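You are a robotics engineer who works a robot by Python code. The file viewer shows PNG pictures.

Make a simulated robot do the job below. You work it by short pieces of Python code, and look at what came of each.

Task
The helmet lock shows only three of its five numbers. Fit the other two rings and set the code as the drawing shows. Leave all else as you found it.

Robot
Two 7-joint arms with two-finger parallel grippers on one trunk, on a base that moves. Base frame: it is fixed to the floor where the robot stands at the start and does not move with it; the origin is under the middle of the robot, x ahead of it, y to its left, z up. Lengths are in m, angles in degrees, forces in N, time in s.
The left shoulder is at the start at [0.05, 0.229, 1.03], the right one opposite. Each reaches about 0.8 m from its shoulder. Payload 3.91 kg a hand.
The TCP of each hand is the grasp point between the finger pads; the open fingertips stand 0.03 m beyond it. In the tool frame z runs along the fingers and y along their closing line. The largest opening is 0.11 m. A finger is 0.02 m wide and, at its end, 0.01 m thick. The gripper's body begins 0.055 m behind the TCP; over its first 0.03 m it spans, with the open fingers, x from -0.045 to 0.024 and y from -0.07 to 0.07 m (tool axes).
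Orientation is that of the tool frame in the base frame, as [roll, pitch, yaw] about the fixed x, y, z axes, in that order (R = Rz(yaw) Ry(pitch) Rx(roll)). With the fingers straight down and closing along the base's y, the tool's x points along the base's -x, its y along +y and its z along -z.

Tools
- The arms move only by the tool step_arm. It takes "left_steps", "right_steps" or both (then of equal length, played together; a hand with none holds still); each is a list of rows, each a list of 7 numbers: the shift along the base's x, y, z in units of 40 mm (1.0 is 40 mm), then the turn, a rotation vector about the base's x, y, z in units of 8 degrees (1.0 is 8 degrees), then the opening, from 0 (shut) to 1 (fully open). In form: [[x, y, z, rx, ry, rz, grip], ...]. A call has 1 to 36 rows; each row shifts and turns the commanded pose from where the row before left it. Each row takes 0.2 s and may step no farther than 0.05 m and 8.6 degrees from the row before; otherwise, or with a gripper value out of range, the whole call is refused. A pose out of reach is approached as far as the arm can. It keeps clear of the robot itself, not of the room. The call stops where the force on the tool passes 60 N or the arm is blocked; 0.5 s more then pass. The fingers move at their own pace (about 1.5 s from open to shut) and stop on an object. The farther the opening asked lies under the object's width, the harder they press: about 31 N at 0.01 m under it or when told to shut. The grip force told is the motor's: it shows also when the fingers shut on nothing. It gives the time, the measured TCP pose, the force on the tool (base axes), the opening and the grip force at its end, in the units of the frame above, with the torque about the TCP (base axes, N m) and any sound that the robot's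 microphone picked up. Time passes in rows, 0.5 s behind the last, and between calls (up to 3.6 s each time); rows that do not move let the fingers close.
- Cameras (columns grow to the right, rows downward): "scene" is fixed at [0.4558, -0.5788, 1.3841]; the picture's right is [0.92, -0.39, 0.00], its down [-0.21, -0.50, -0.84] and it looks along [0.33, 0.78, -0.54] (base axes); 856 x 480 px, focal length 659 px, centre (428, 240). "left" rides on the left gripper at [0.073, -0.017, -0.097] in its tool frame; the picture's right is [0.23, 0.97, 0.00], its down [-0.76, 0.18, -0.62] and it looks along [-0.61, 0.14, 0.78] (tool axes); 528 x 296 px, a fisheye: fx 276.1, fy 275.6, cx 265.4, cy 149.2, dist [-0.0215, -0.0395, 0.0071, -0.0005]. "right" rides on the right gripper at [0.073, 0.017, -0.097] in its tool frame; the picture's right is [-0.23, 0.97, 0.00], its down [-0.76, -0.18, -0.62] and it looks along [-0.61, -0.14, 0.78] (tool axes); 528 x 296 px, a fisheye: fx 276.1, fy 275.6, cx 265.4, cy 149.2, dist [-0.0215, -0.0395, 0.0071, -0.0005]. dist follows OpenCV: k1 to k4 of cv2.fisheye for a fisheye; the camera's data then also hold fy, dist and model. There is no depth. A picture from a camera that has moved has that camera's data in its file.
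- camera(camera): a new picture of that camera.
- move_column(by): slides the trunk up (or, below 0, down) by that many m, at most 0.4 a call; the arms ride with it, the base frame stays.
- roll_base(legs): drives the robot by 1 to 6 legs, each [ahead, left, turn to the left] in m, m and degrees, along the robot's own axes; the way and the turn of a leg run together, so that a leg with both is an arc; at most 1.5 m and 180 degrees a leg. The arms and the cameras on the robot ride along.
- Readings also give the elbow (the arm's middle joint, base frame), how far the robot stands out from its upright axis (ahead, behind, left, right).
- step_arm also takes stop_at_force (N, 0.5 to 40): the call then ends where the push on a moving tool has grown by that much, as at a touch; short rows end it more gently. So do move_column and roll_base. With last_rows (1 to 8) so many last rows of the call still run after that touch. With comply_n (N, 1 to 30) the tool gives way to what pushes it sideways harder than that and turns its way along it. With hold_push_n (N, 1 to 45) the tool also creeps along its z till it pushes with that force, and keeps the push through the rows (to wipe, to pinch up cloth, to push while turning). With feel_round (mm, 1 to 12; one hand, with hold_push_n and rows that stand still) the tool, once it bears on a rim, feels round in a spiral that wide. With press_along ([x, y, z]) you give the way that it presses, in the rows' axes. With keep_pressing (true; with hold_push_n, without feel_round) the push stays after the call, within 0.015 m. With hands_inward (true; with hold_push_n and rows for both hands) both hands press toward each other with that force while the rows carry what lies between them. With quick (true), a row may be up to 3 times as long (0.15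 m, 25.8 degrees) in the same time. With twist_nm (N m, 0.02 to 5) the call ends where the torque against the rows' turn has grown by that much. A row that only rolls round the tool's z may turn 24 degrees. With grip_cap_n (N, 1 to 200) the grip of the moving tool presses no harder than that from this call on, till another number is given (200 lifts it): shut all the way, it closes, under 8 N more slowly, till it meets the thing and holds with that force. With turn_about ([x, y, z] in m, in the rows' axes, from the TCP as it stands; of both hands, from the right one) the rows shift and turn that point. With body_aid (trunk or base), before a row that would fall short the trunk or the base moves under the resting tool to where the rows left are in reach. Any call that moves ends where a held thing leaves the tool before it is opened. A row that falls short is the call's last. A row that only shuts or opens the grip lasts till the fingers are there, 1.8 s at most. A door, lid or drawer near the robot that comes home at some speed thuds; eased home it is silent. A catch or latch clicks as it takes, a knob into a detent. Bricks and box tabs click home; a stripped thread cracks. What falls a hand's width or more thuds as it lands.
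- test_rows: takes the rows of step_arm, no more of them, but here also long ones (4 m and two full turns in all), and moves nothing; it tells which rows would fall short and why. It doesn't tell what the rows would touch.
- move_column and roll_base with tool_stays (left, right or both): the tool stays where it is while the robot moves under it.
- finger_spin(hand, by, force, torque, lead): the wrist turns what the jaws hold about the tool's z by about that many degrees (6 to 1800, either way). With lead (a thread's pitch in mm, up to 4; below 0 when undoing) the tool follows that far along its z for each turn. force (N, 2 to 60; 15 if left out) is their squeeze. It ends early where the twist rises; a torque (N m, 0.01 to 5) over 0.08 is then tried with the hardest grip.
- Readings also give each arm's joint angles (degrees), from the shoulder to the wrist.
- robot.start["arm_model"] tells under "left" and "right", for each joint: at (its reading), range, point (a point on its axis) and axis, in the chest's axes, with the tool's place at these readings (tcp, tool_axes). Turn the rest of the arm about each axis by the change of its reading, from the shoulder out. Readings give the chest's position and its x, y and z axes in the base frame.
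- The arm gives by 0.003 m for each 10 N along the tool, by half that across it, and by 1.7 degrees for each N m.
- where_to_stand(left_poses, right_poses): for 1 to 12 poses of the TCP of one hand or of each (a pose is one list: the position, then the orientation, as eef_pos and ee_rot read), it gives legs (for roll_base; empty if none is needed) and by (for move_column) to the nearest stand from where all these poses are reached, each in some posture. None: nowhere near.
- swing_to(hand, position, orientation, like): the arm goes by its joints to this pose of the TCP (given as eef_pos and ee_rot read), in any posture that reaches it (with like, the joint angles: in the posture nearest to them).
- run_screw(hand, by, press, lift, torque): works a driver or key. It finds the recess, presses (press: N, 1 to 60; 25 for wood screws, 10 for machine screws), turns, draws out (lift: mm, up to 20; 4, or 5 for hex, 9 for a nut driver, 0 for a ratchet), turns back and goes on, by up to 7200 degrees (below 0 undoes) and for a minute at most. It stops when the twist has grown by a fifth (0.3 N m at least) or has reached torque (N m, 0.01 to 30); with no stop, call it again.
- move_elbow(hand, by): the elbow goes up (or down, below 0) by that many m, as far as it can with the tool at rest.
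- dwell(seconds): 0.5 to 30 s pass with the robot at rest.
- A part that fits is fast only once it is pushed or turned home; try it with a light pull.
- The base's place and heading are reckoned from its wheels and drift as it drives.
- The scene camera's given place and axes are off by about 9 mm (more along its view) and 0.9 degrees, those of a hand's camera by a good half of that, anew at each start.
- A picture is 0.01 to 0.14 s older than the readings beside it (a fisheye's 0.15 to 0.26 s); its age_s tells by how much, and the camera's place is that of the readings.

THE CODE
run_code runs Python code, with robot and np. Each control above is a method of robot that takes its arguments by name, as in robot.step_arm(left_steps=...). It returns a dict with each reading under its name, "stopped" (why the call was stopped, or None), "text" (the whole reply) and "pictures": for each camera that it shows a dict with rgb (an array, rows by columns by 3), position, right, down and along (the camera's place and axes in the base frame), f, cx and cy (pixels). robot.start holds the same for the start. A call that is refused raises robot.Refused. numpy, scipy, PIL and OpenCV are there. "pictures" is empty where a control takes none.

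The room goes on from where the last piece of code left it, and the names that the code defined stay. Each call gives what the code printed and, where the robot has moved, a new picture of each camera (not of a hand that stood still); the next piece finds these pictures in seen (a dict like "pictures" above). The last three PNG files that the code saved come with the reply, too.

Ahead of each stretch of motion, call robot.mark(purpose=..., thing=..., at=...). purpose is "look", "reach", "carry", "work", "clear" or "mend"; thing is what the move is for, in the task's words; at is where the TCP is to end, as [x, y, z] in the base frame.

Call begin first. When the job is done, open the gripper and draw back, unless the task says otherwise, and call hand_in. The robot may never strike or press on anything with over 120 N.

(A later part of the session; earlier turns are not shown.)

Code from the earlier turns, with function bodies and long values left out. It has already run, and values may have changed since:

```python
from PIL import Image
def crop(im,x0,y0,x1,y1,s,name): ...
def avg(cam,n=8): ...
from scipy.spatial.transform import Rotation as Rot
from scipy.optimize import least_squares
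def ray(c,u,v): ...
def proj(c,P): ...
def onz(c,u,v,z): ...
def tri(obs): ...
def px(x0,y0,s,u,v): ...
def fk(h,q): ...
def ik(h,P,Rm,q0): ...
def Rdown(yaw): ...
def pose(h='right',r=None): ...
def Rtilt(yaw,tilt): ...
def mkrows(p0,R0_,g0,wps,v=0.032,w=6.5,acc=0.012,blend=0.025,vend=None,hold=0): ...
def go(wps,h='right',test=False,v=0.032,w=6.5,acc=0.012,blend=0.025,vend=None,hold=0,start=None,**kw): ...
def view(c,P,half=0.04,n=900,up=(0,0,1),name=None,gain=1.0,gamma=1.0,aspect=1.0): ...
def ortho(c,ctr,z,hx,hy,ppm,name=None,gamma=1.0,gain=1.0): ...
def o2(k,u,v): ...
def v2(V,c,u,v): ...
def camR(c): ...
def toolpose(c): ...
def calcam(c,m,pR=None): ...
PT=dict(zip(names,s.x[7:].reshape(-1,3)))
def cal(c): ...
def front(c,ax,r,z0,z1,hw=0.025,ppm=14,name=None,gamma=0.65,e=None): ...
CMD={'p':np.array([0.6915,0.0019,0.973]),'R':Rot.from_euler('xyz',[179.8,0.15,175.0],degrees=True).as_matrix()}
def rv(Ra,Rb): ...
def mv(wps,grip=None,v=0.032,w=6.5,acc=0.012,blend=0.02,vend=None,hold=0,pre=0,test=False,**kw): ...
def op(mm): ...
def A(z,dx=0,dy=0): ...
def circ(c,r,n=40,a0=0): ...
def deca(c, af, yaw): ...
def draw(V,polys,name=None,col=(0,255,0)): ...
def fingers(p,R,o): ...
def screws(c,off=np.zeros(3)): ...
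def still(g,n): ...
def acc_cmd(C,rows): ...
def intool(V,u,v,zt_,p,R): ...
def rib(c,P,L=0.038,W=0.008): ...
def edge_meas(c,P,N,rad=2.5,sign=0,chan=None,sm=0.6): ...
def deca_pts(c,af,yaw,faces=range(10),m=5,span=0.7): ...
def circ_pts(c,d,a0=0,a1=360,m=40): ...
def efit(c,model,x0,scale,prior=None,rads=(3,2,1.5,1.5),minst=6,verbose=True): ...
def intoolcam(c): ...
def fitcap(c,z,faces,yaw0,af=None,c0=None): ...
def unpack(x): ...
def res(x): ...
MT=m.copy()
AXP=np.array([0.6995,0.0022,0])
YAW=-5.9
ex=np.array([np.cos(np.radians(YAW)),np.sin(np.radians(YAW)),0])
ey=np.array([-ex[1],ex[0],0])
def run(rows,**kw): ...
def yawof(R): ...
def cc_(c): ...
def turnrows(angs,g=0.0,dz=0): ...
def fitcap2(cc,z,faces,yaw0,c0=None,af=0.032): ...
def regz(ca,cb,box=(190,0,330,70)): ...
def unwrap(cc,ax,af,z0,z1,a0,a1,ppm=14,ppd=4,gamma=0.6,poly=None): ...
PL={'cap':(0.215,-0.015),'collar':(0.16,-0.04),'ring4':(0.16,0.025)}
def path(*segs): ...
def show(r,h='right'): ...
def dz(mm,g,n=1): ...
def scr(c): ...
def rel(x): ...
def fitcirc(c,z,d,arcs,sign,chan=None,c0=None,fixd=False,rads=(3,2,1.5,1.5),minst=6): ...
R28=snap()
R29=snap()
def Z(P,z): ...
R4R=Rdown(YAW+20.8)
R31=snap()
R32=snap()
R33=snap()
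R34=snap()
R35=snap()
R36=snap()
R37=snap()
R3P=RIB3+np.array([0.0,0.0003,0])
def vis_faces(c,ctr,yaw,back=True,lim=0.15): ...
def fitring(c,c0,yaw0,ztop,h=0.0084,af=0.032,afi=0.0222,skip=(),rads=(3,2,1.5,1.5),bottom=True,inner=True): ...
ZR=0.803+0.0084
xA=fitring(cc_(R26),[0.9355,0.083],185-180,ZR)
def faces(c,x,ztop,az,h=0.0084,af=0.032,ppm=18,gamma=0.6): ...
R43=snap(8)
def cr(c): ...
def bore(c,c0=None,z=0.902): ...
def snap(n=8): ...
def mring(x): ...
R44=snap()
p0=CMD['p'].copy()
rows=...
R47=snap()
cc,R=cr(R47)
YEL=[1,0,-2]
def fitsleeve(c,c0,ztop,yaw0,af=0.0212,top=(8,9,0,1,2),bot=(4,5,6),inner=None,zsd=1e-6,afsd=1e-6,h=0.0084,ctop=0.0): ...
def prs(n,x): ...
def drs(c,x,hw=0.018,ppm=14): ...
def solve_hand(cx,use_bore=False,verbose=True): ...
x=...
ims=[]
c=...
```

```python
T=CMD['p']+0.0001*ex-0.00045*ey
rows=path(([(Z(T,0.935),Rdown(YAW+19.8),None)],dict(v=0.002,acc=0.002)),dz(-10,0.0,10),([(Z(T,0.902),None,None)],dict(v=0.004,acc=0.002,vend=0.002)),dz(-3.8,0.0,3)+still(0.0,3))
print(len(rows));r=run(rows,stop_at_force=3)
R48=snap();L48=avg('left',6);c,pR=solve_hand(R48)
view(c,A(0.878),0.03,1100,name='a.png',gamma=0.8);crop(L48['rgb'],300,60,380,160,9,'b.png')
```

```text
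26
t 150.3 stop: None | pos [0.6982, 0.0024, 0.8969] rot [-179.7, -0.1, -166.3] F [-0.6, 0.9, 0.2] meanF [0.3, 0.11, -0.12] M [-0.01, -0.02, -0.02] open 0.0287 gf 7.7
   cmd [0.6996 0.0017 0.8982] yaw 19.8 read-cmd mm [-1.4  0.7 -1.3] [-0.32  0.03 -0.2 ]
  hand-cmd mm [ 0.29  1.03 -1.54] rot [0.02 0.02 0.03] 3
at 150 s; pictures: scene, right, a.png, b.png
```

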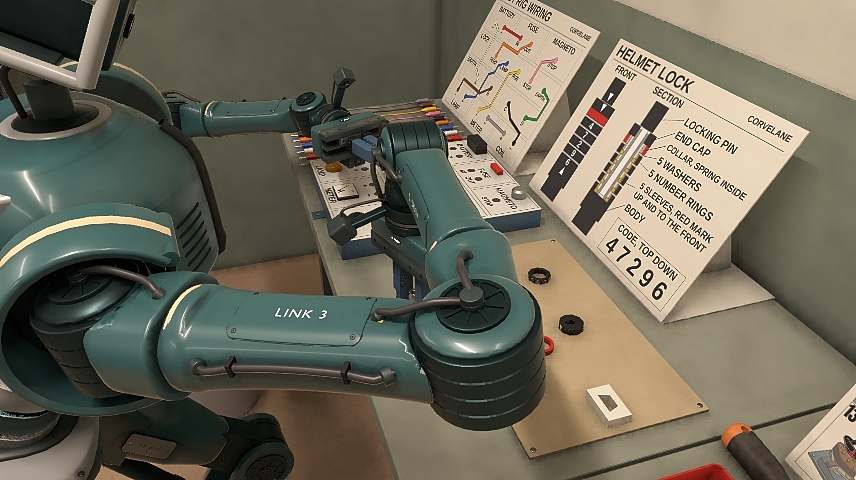

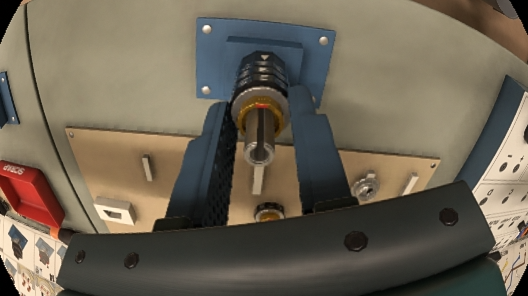

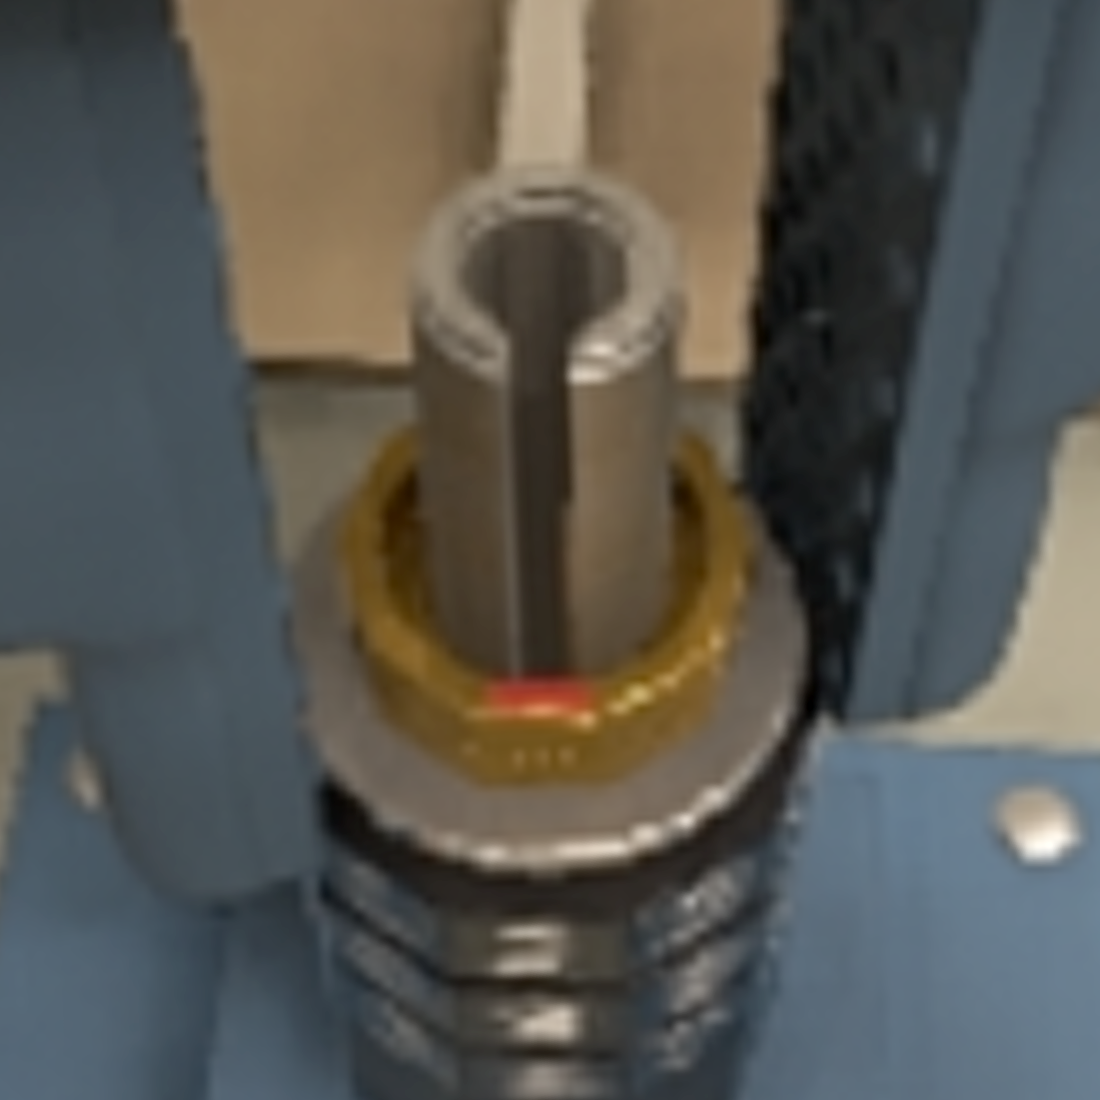

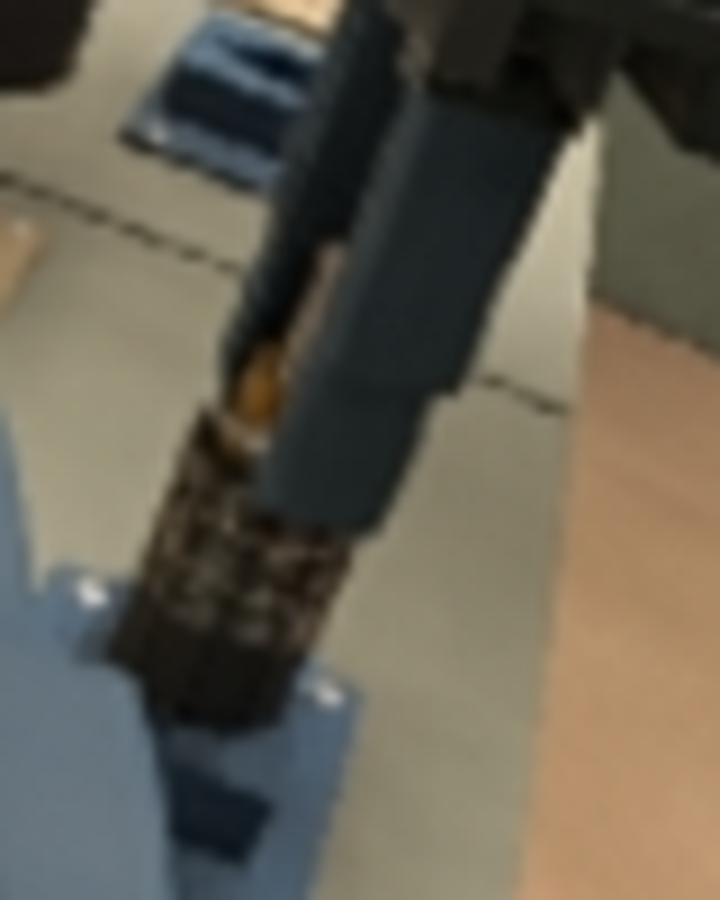

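```python
robot.mark(purpose='clear',thing='middle washer with sleeve',at=list(Z(CMD['p'],0.8976)))
r=run(dz(-0.6,0.0)+still(0.0,1)+still(op(41),3))
R49=snap();c,pR=solve_hand(R49);L49=avg('left',6)
x=fitsleeve(c,AXP,0.8742-0.0008,YAW+2.4,top=(1,2,8,9),afsd=.002);prs('sl4',x);print(rel(bore(c)))
c35=solve_hand(R35)[0];prs('R35',fitsleeve(c35,AXP,0.8742-0.0008,YAW+2.4,top=(1,2,8,9),afsd=.002))
Image.fromarray(np.hstack([ortho(k,AXP,0.865,0.022,0.022,17,gamma=0.8)['rgb'] for k in (c35,c)])).save('a.png')
```

```text
t 151.6 stop: None | pos [0.6984, 0.0024, 0.8967] rot [-179.7, 0.0, -166.3] F [-0.5, 0.0, 0.5] meanF [-0.01, -0.06, 0.02] M [-0.02, 0.0, 0.0] open 0.0406 gf 0.1
   cmd [0.6996 0.0017 0.8976] yaw 19.8 read-cmd mm [-1.2  0.7 -0.9] [-0.29 -0.07 -0.2 ]
  hand-cmd mm [ 0.45  1.   -1.13] rot [ 0.02  0.   -0.02] 3
sl4 [0.32 0.46] yaw 3.5 z 873.4 af 21.74
[-0.8588  0.1206]
  hand-cmd mm [ 0.23 -0.28 -1.08] rot [-0.01  0.    0.06] 3
R35 [ 0.68 -0.13] yaw 3.0 z 873.4 af 21.85
at 152 s; pictures: scene, right, a.png
```

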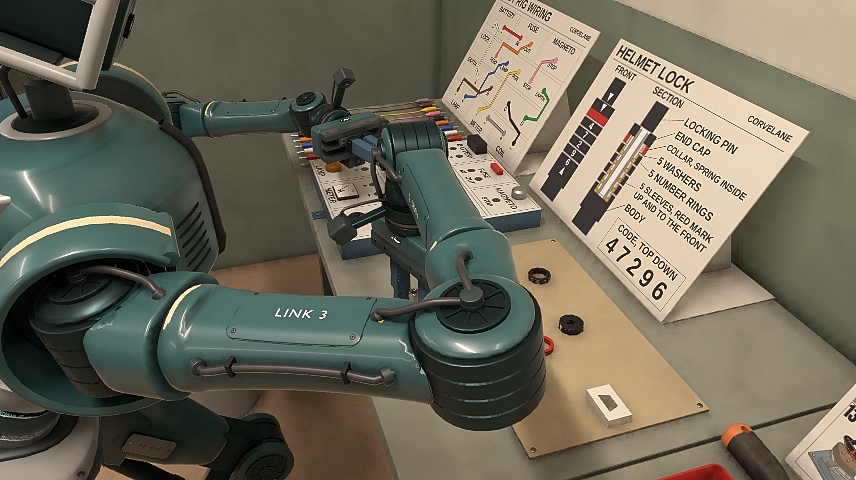

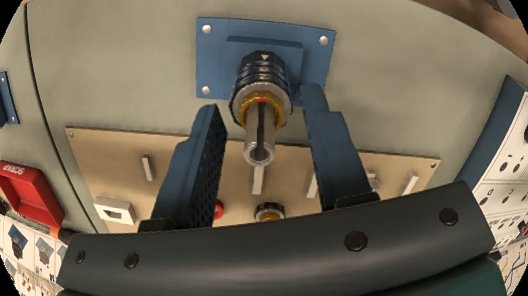

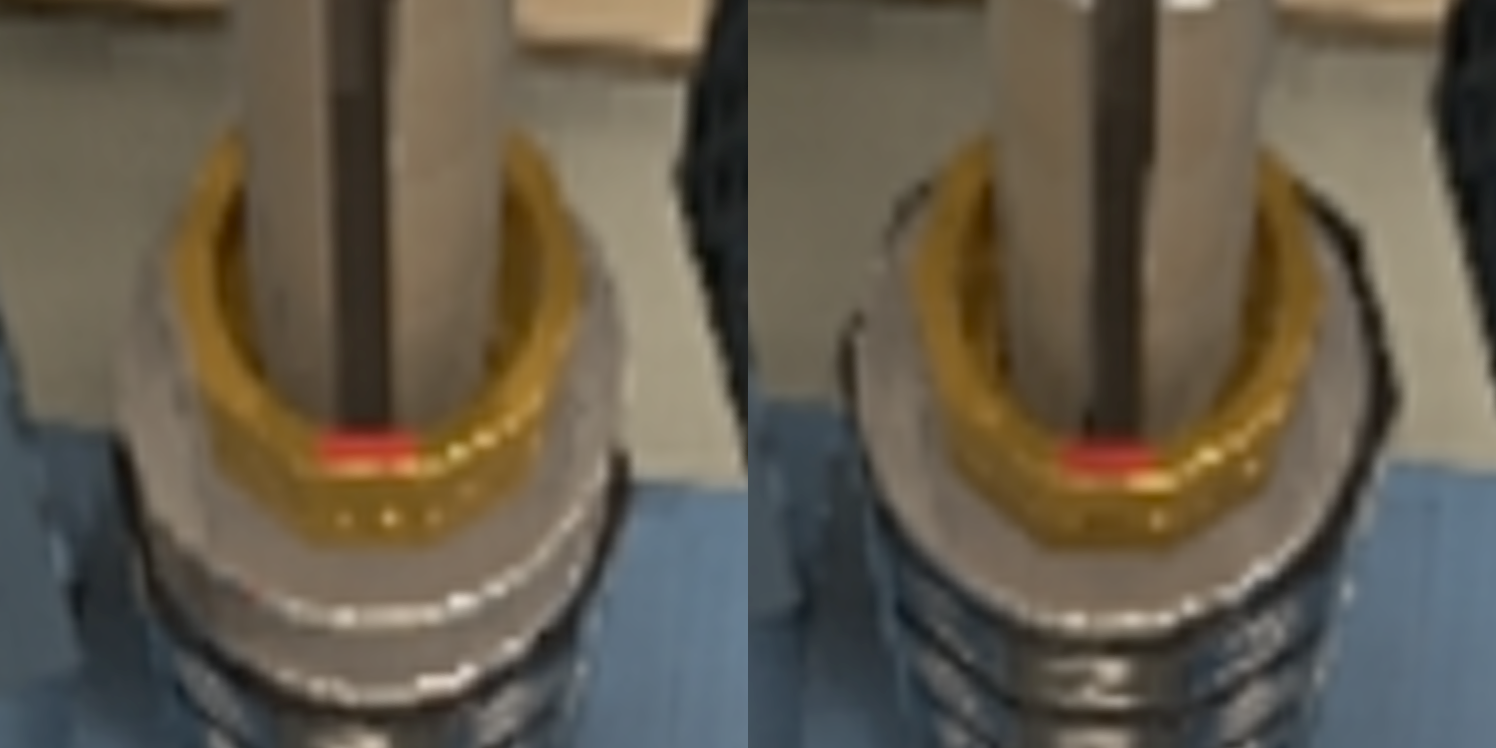

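```python
CMD['p']=CMD['p']+np.array([0.0003,0.0009,0]);P4=A(0,*PL['ring4'])+np.array([0.0002,-0.0004,0])
robot.mark(purpose='reach',thing='number ring 7',at=list(Z(P4,0.8378)))
rows=path(([(Z(CMD['p'],0.925),None,None)],dict(v=0.014,acc=0.006,vend=0.03)),
          ([(Z(CMD['p'],0.955),None,None),(Z(AXP+0.6*(P4-AXP),0.94),R4R,None),(Z(P4,0.885),None,None),(Z(P4,0.862),None,None)],dict(vend=0.01,blend=0.025,acc=0.016)),
          ([(Z(P4,0.8378),None,None)],dict(v=0.006,acc=0.01,vend=0.002,hold=2)))
print(len(rows));r=run(rows)
R50=snap()
for cx in (R34,R50): prs('sl5',fitsleeve(cr(cx)[0],P4,0.822,YAW+2.4,afsd=.002))
print(rel(P4))
ims=[ortho(cr(c)[0],P4,0.8124,0.028,0.028,13,gamma=0.8)['rgb'] for c in (R34,R50)];Image.fromarray(np.hstack(ims)).save('a.png')
```

```text
21
t 155.9 stop: None | pos [0.8614, 0.0105, 0.8346] rot [-179.9, -0.2, -165.5] F [-0.2, -0.4, 0.1] meanF [0.17, 0.04, -0.48] M [-0.04, -0.02, 0.0] open 0.0406 gf 0.0
   cmd [0.8614 0.0102 0.8378] yaw 20.8 read-cmd mm [-0.   0.3 -3.2] [-0.15  0.17 -0.4 ]
sl5 [159.94  25.25] yaw 3.9 z 822.0 af 21.75
sl5 [160.44  25.12] yaw 2.9 z 822.0 af 21.85
[160.2401  24.6227]
at 156 s; pictures: scene, right, a.png
```

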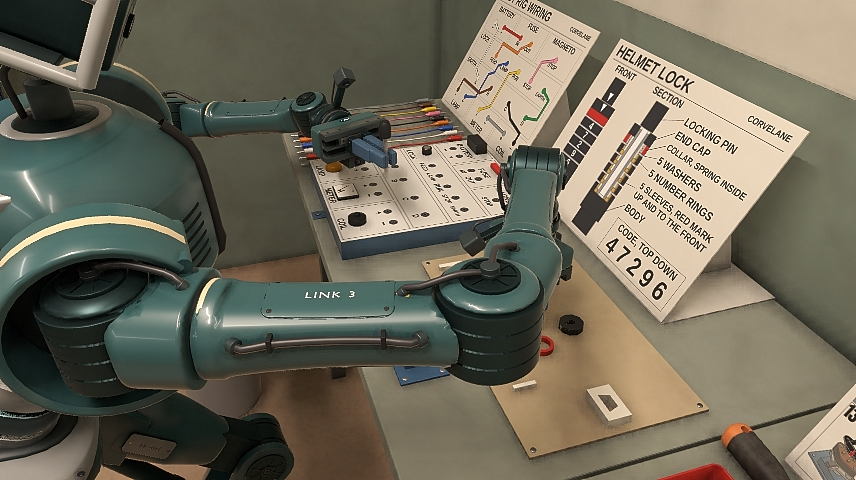

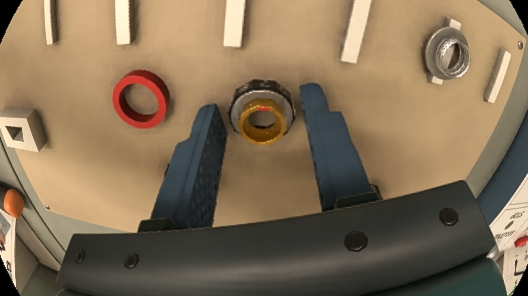

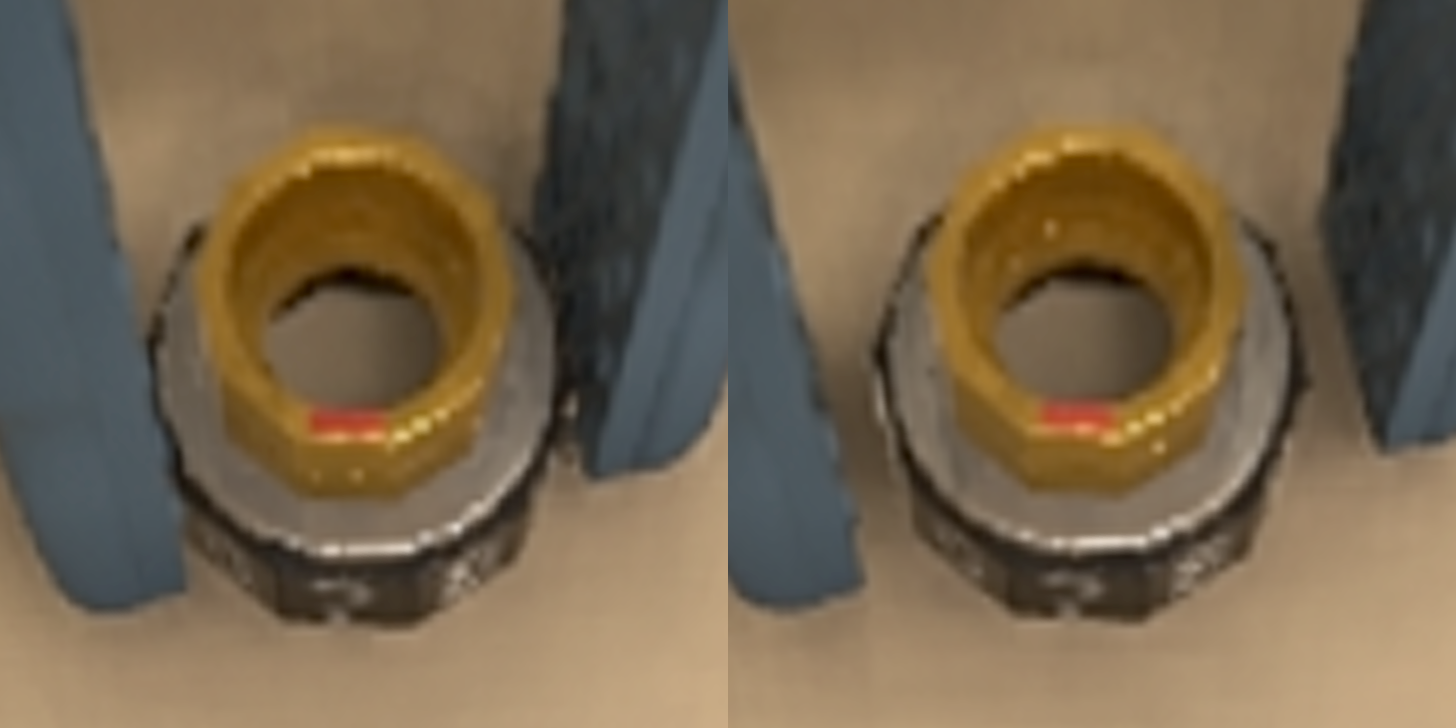

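```python
r=run([[0.0003/0.04,0.0002/0.04,0,0,0,0,op(39)]]+still(0.0,5),grip_cap_n=10)
R51=snap()
robot.mark(purpose='carry',thing='number ring 7',at=list(A(0.8997)))
p0=CMD['p'].copy()
rows=path(([(Z(p0,0.88),None,None),(Z(AXP+0.7*(P4-AXP),0.938),None,None),(A(0.962),None,None),(A(0.944),None,None)],dict(v=0.022,acc=0.005,vend=0.005,blend=0.025)),
          ([(A(0.9315),None,None)],dict(v=0.004,acc=0.005,vend=0.002,hold=2)))
print(len(rows));r=run(rows)
R52=snap();c,pR=solve_hand(R52)
x=fitsleeve(c,AXP,0.8838+(0.9315-0.8997)+(pR[0]-R52['cmd'][0])[2],YAW+2.4,afsd=.002);prs('sl5',x)
for cx,zt_,tp in ((R32,0.8838,(1,2,8,9)),(R33,0.8838+0.046,(8,9,0,1,2))):
    k,pr=solve_hand(cx);prs('ref',fitsleeve(k,AXP,zt_+(pr[0]-cx['cmd'][0])[2],YAW+2.4,top=tp,afsd=.002))
view(c,A(0.902),0.028,1000,gamma=0.8,name='a.png');
```

```text
t 158.3 stop: None | pos [0.8614, 0.0106, 0.8345] rot [-179.9, -0.2, -165.4] F [-0.5, -0.4, -0.6] meanF [-0.12, -0.18, -0.09] M [0.01, -0.06, 0.02] open 0.0316 gf 9.2
   cmd [0.8617 0.0104 0.8378] yaw 20.8 read-cmd mm [-0.3  0.2 -3.3] [-0.15  0.17 -0.3 ]
23
t 163.0 stop: None | pos [0.6991, 0.002, 0.931] rot [-179.9, -0.1, -165.4] F [0.5, 0.3, -0.1] meanF [-0.07, 0.04, -0.36] M [0.01, 0.0, 0.02] open 0.0316 gf 9.6
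   cmd [0.6995 0.0022 0.9315] yaw 20.8 read-cmd mm [-0.4 -0.2 -0.5] [-0.12  0.07 -0.3 ]
  hand-cmd mm [-0.3  -0.31 -0.9 ] rot [ 0.04 -0.02 -0.09] 4
sl5 [0.41 0.01] yaw 3.7 z 914.7 af 22.11
  hand-cmd mm [ 0.62 -0.3  -1.22] rot [ 0.02  0.02 -0.03] 3
ref [ 0.84 -0.14] yaw 3.8 z 882.58 af 21.88
  hand-cmd mm [-0.09 -0.41 -0.88] rot [ 0.02 -0.01 -0.02] 4
ref [ 0.03 -0.14] yaw 4.0 z 928.92 af 21.79
at 163 s; pictures: scene, right, a.png
```

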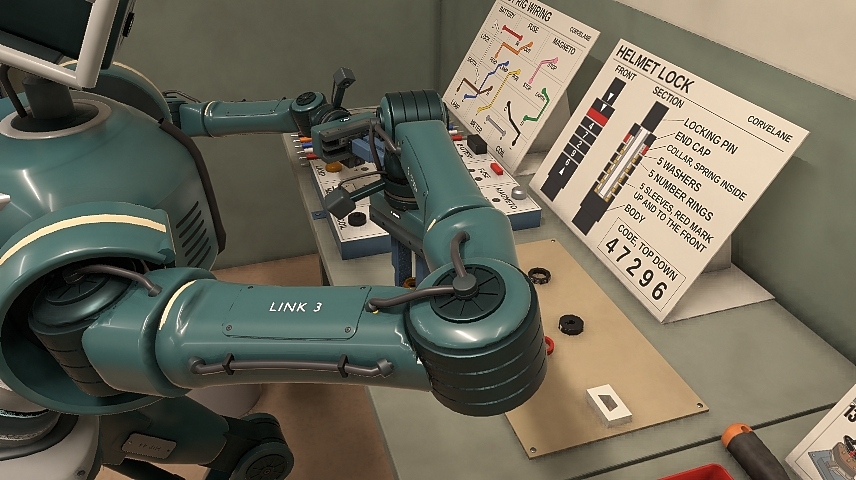

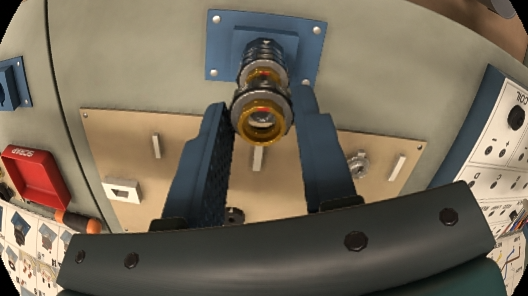

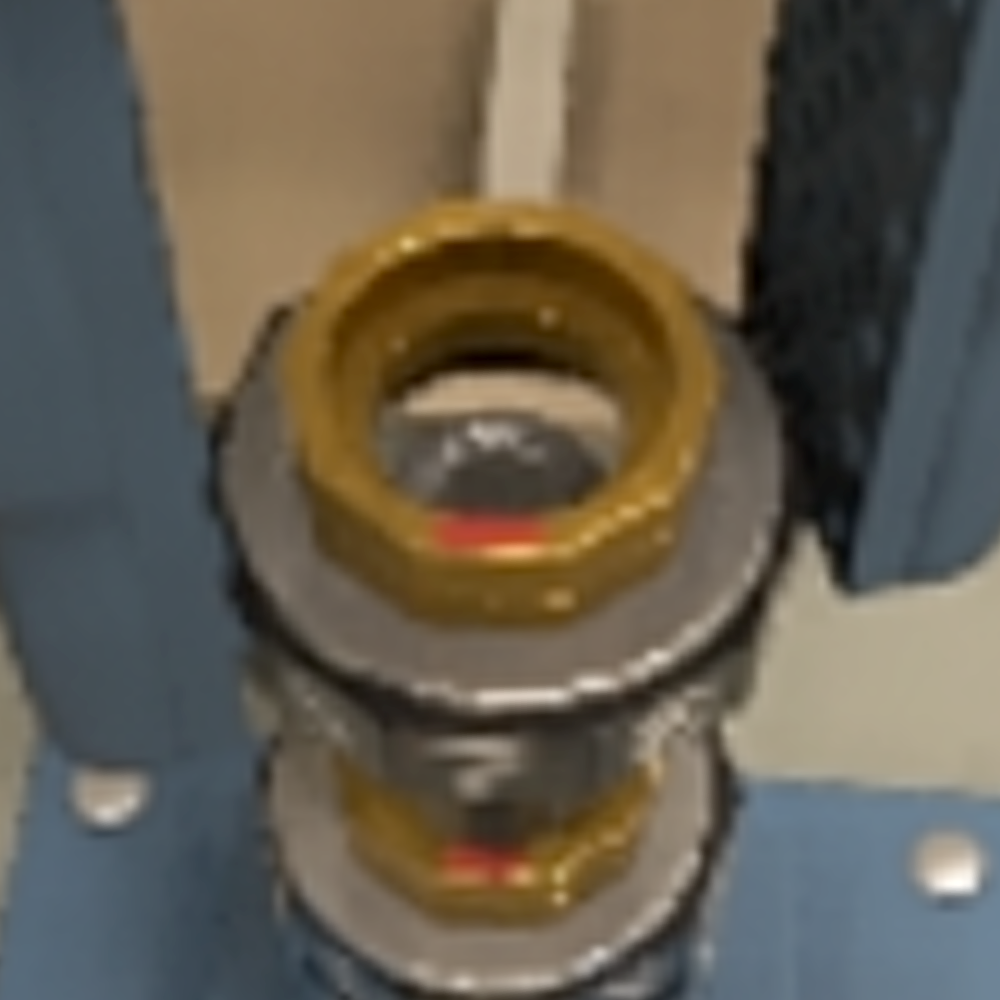

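```python
T=CMD['p']+0.0003*ex+0.0003*ey
rows=path(dz(-3,0.0,2),dz(-8,0.0,7),([(Z(T,0.9105),None,None)],dict(v=0.003,acc=0.002,vend=0.002)),dz(-11.5,0.0,10)+still(0.0,3))
print(len(rows));r=run(rows,stop_at_force=4)
R53=snap();L53=avg('left',6);c,pR=solve_hand(R53)
Image.fromarray(np.hstack([view(k,A(0.878),0.028,750,gamma=0.8)['rgb'] for k in (solve_hand(R32)[0],c)])).save('a.png');crop(L53['rgb'],300,60,380,160,9,'b.png')
```

```text
27
t 168.6 stop: None | pos [0.6994, 0.0022, 0.8989] rot [-179.9, -0.2, -165.4] F [0.2, 0.0, 0.0] meanF [0.26, -0.17, -0.01] M [0.01, 0.0, 0.03] open 0.0316 gf 9.3
   cmd [0.6998 0.0025 0.899 ] yaw 20.8 read-cmd mm [-0.4 -0.3 -0.1] [-0.15  0.17 -0.3 ]
  hand-cmd mm [-0.17 -0.25 -0.06] rot [0.02 0.02 0.  ] 3
  hand-cmd mm [ 0.62 -0.3  -1.22] rot [ 0.02  0.02 -0.03] 3
at 169 s; pictures: scene, right, a.png, b.png
```

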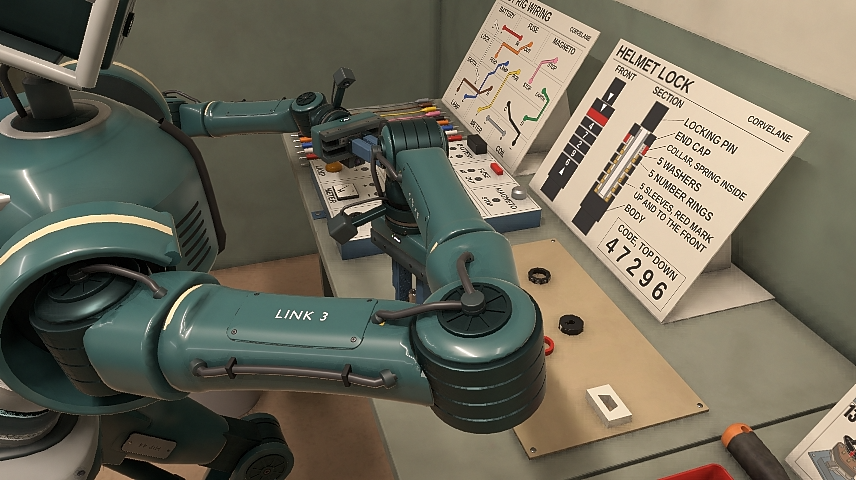

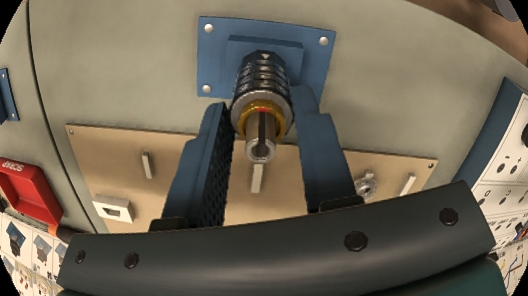

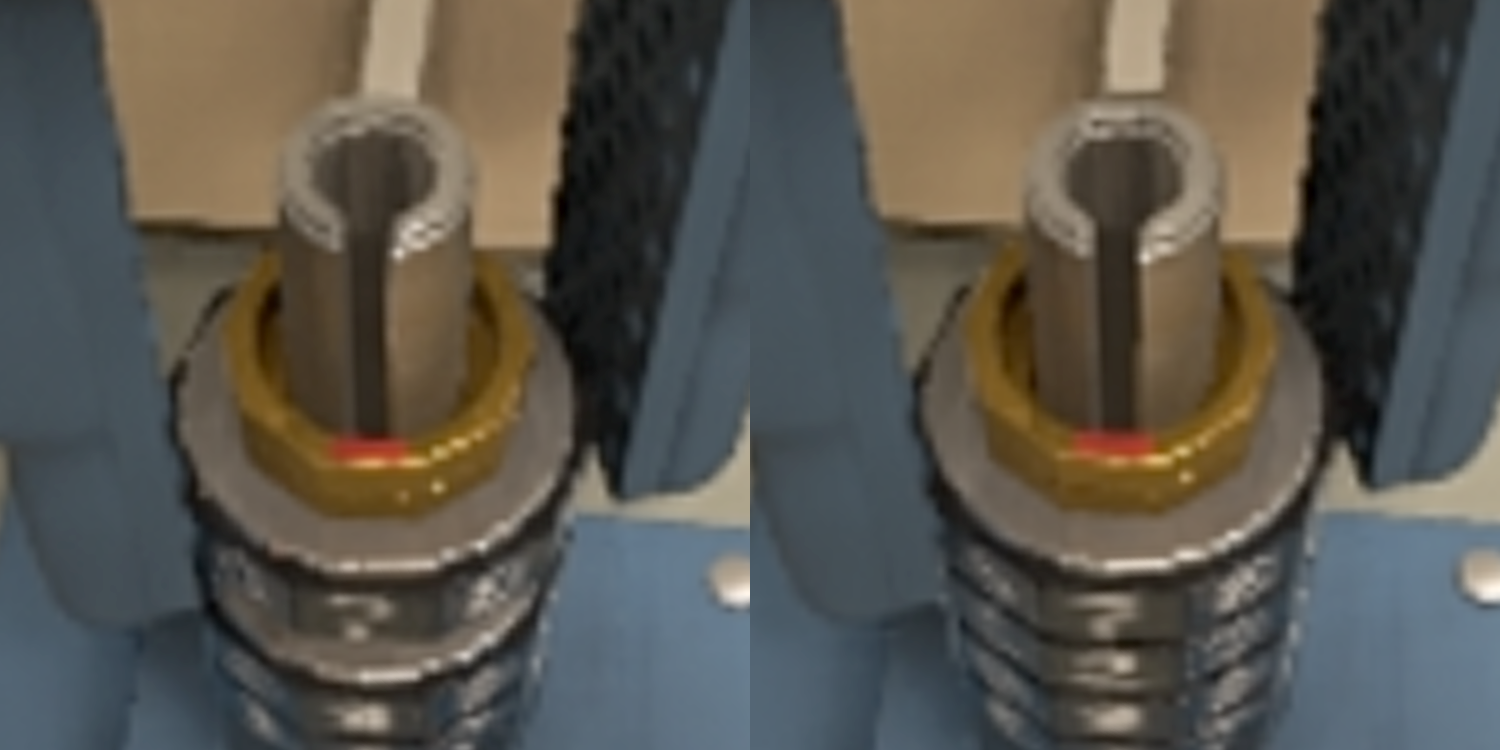

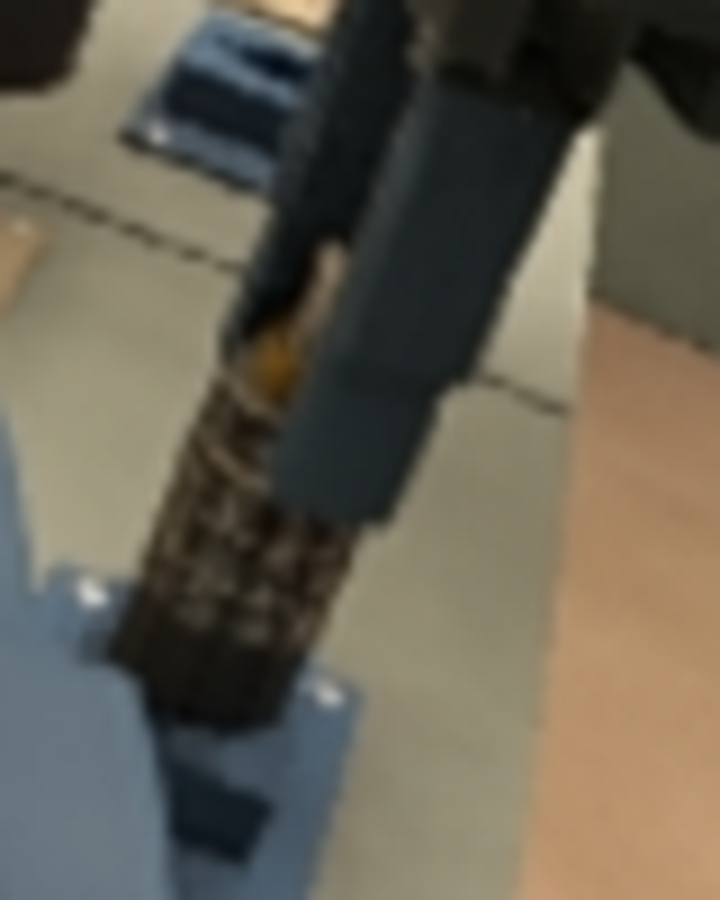

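```python
r=run(dz(-1.3,0.0,2)+still(0.0,3))
robot.mark(purpose='clear',thing='number ring 7',at=list(CMD['p']))
r=run(still(op(41),3))
R54=snap();c,pR=solve_hand(R54)
prs('sl5',fitsleeve(c,AXP,0.8826,YAW+2.4,top=(1,2,8,9),afsd=.002));k=solve_hand(R31)[0];prs('ref',fitsleeve(k,AXP,0.8826,YAW+2.4,top=(1,2,8,9),afsd=.002))
Image.fromarray(np.hstack([view(k,A(0.878),0.028,750,gamma=0.8)['rgb'] for k in (k,c)])).save('a.png')
S54=avg('scene',4);L54=avg('left',4);print(onz(S54,539.3,276,0.814))
```

```text
t 169.7 stop: None | pos [0.6987, 0.001, 0.8985] rot [-180.0, -0.1, -165.4] F [0.8, -0.8, 1.7] meanF [-0.27, -0.17, 1.78] M [0.01, -0.01, -0.01] open 0.0316 gf 8.9
   cmd [0.6998 0.0025 0.8977] yaw 20.8 read-cmd mm [-1.1 -1.5  0.8] [-0.03  0.1  -0.3 ]
t 170.7 stop: None | pos [0.6999, 0.0019, 0.8958] rot [-180.0, -0.2, -165.4] F [0.1, 0.4, 0.0] meanF [0.03, -0.02, 0.89] M [0.02, 0.01, -0.04] open 0.0407 gf 0.0
   cmd [0.6998 0.0025 0.8977] yaw 20.8 read-cmd mm [ 0.1 -0.6 -1.9] [-0.05  0.19 -0.3 ]
  hand-cmd mm [-0.1  -0.38 -1.31] rot [ 0.03  0.02 -0.06] 3
sl5 [0.63 0.26] yaw 2.5 z 882.6 af 21.98
  hand-cmd mm [ 0.72 -0.31 -0.65] rot [ 0.01 -0.   -0.03] 3
ref [0.68 0.01] yaw 3.9 z 882.6 af 21.78
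[0.9156 0.0896 0.814 ]
at 171 s; pictures: scene, right, a.png
```

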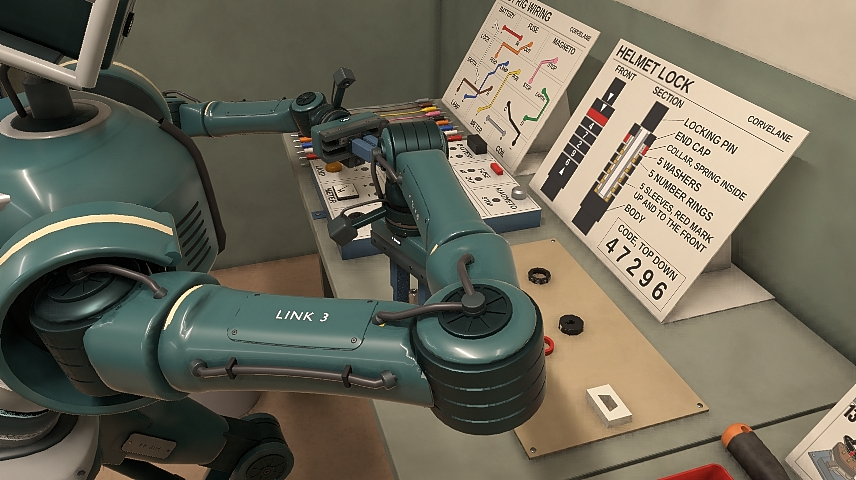

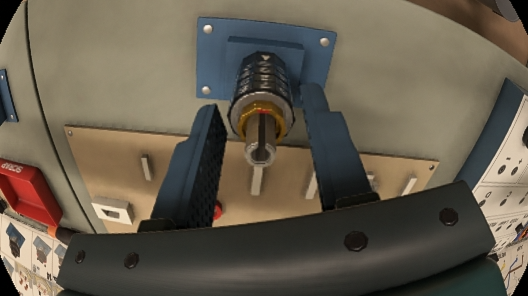

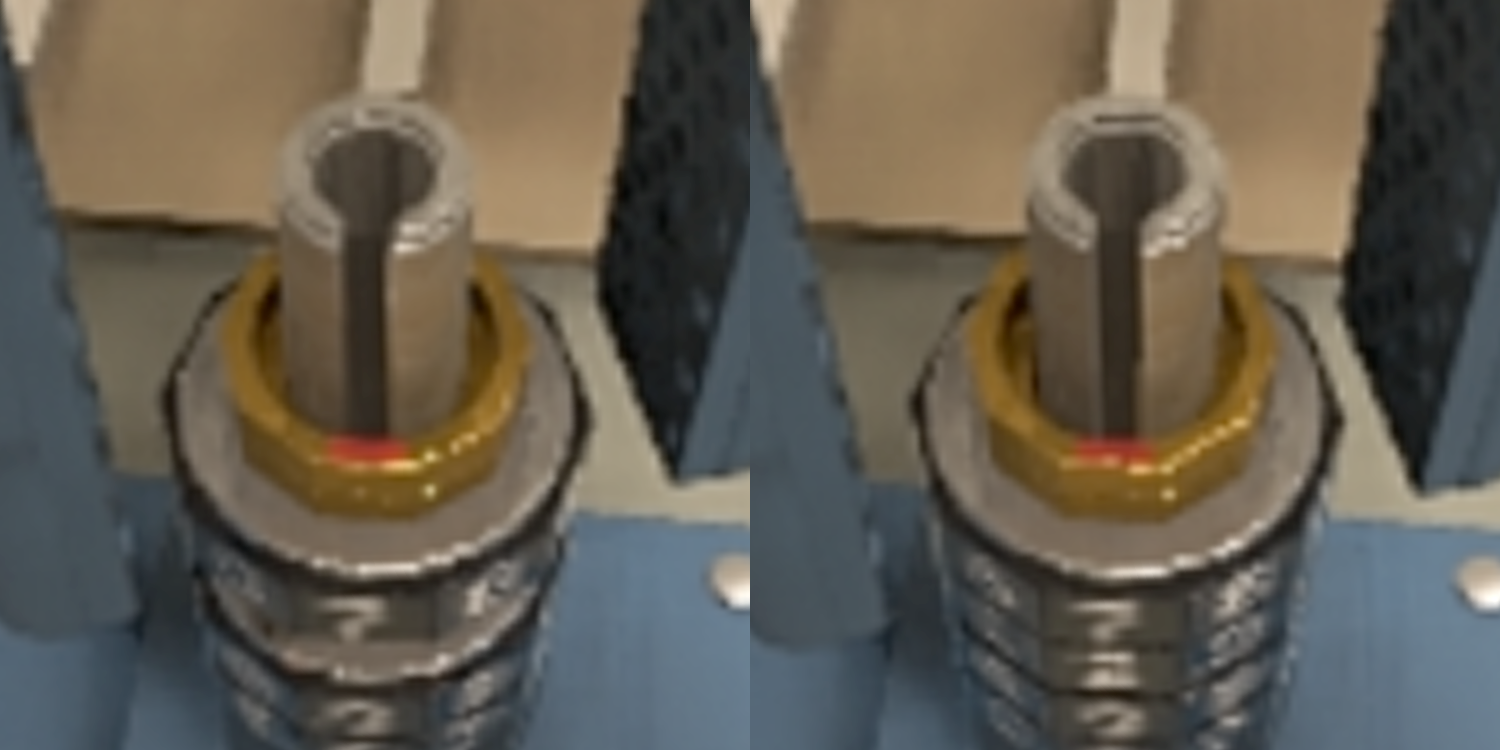

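```python
PA=np.array([xA[0],xA[1],0]);RA=Rdown(xA[2]+72-162)
rows=path(([(Z(CMD['p'],0.925),None,None)],dict(v=0.014,acc=0.006,vend=0.03)),
          ([(Z(CMD['p'],0.955),None,None),(Z(AXP+0.55*(PA-AXP),0.935),Rdown(-40),op(42)),(Z(PA,0.89),RA,None),(Z(PA,0.848),None,None)],dict(vend=0.005,blend=0.025,acc=0.016,w=8,hold=2)))
print(len(rows),robot.test_rows(right_steps=rows)['text'])
robot.mark(purpose='reach',thing='loose number ring',at=list(Z(PA,0.8378)))
r=run(rows)
R55=snap();c=cr(R55)[0];x=fitring(c,PA,xA[2],ZR+0.0005,skip=(0,5));print(x)
o=ortho(c,x,ZR+.0005,0.03,0.03,14,gamma=0.6);draw(o,[deca([x[0],x[1],ZR+.0005],0.032,x[2]),deca([x[0],x[1],ZR+.0005],0.0222,x[2])],'b.png')
Image.fromarray(np.vstack([faces(c,x,ZR+.0005,x[2]+36*np.arange(0,5))])).save('a.png')
```

```text
22 every row is in reach
t 175.3 stop: None | pos [0.9354, 0.0815, 0.8485] rot [-179.9, -0.2, 104.5] F [-0.5, 0.1, 0.4] meanF [-0.11, 0.12, -0.22] M [0.0, -0.01, 0.04] open 0.0421 gf 0.1
   cmd [0.9355 0.0814 0.848 ] yaw -69.47 read-cmd mm [-0.1  0.1  0.5] [ 0.17  0.15 -0.13]
  used 33 / 40 med|r| 0.1
[ 0.9332  0.0805 17.4707]
at 175 s; pictures: scene, right, b.png, a.png
```

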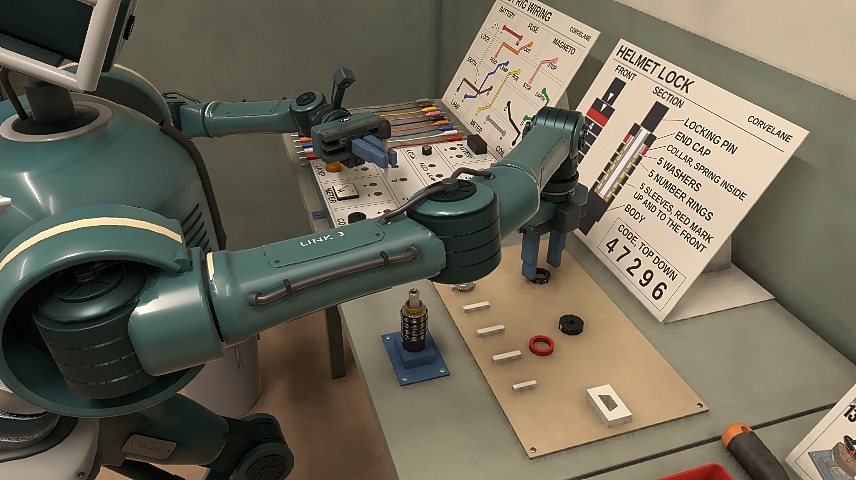

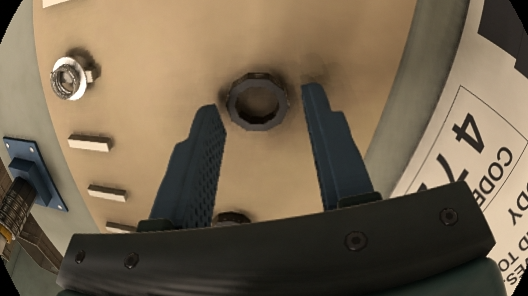

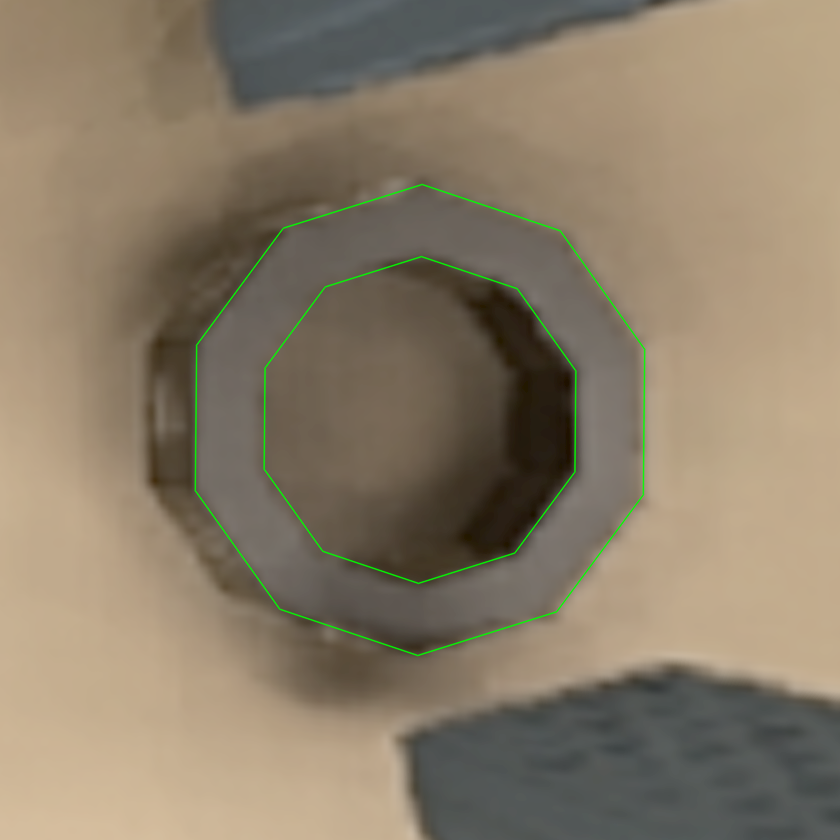

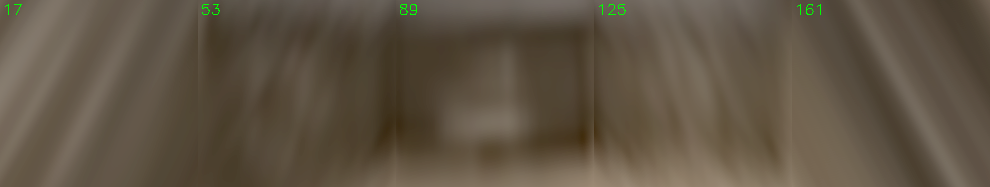

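```python
PA=np.array([x[0],x[1]+0.0002,0]);RA=Rdown(x[2]+72-162)
r=run(path(([(Z(PA,0.844),RA,None),(Z(PA,0.8376),None,None)],dict(v=0.004,acc=0.003,blend=0.002,hold=3))))
R56=snap(4);c=cr(R56)[0];x=fitring(c,PA,x[2],ZR+0.0005,skip=(0,5));print(x)
if abs(r['right_mean force'][2])<1.5 and np.linalg.norm(x[:2]-PA[:2])<0.002:
    r=run(still(0.0,5),grip_cap_n=12)
R57=snap();view(cr(R57)[0],Z(PA,0.808),0.025,900,name='a.png',gamma=0.6);
```

```text
t 176.8 stop: None | pos [0.9315, 0.0804, 0.8377] rot [-179.9, -0.3, 107.3] F [0.8, 0.0, 0.5] meanF [0.19, -0.14, 0.09] M [-0.02, 0.01, 0.03] open 0.0421 gf 0.1
   cmd [0.9332 0.0807 0.8376] yaw -66.63 read-cmd mm [-1.7 -0.3  0.1] [ 0.26  0.19 -0.17]
  used 33 / 40 med|r| 0.21
[ 0.9335  0.0808 16.595 ]
t 178.6 stop: None | pos [0.9315, 0.0805, 0.8378] rot [-179.9, -0.3, 107.3] F [-0.3, -0.5, 1.1] meanF [-0.05, -0.1, 0.09] M [-0.03, 0.02, 0.02] open 0.0318 gf 11.3
   cmd [0.9332 0.0807 0.8376] yaw -66.63 read-cmd mm [-1.7 -0.2  0.2] [ 0.26  0.19 -0.17]
at 179 s; pictures: scene, right, a.png
```

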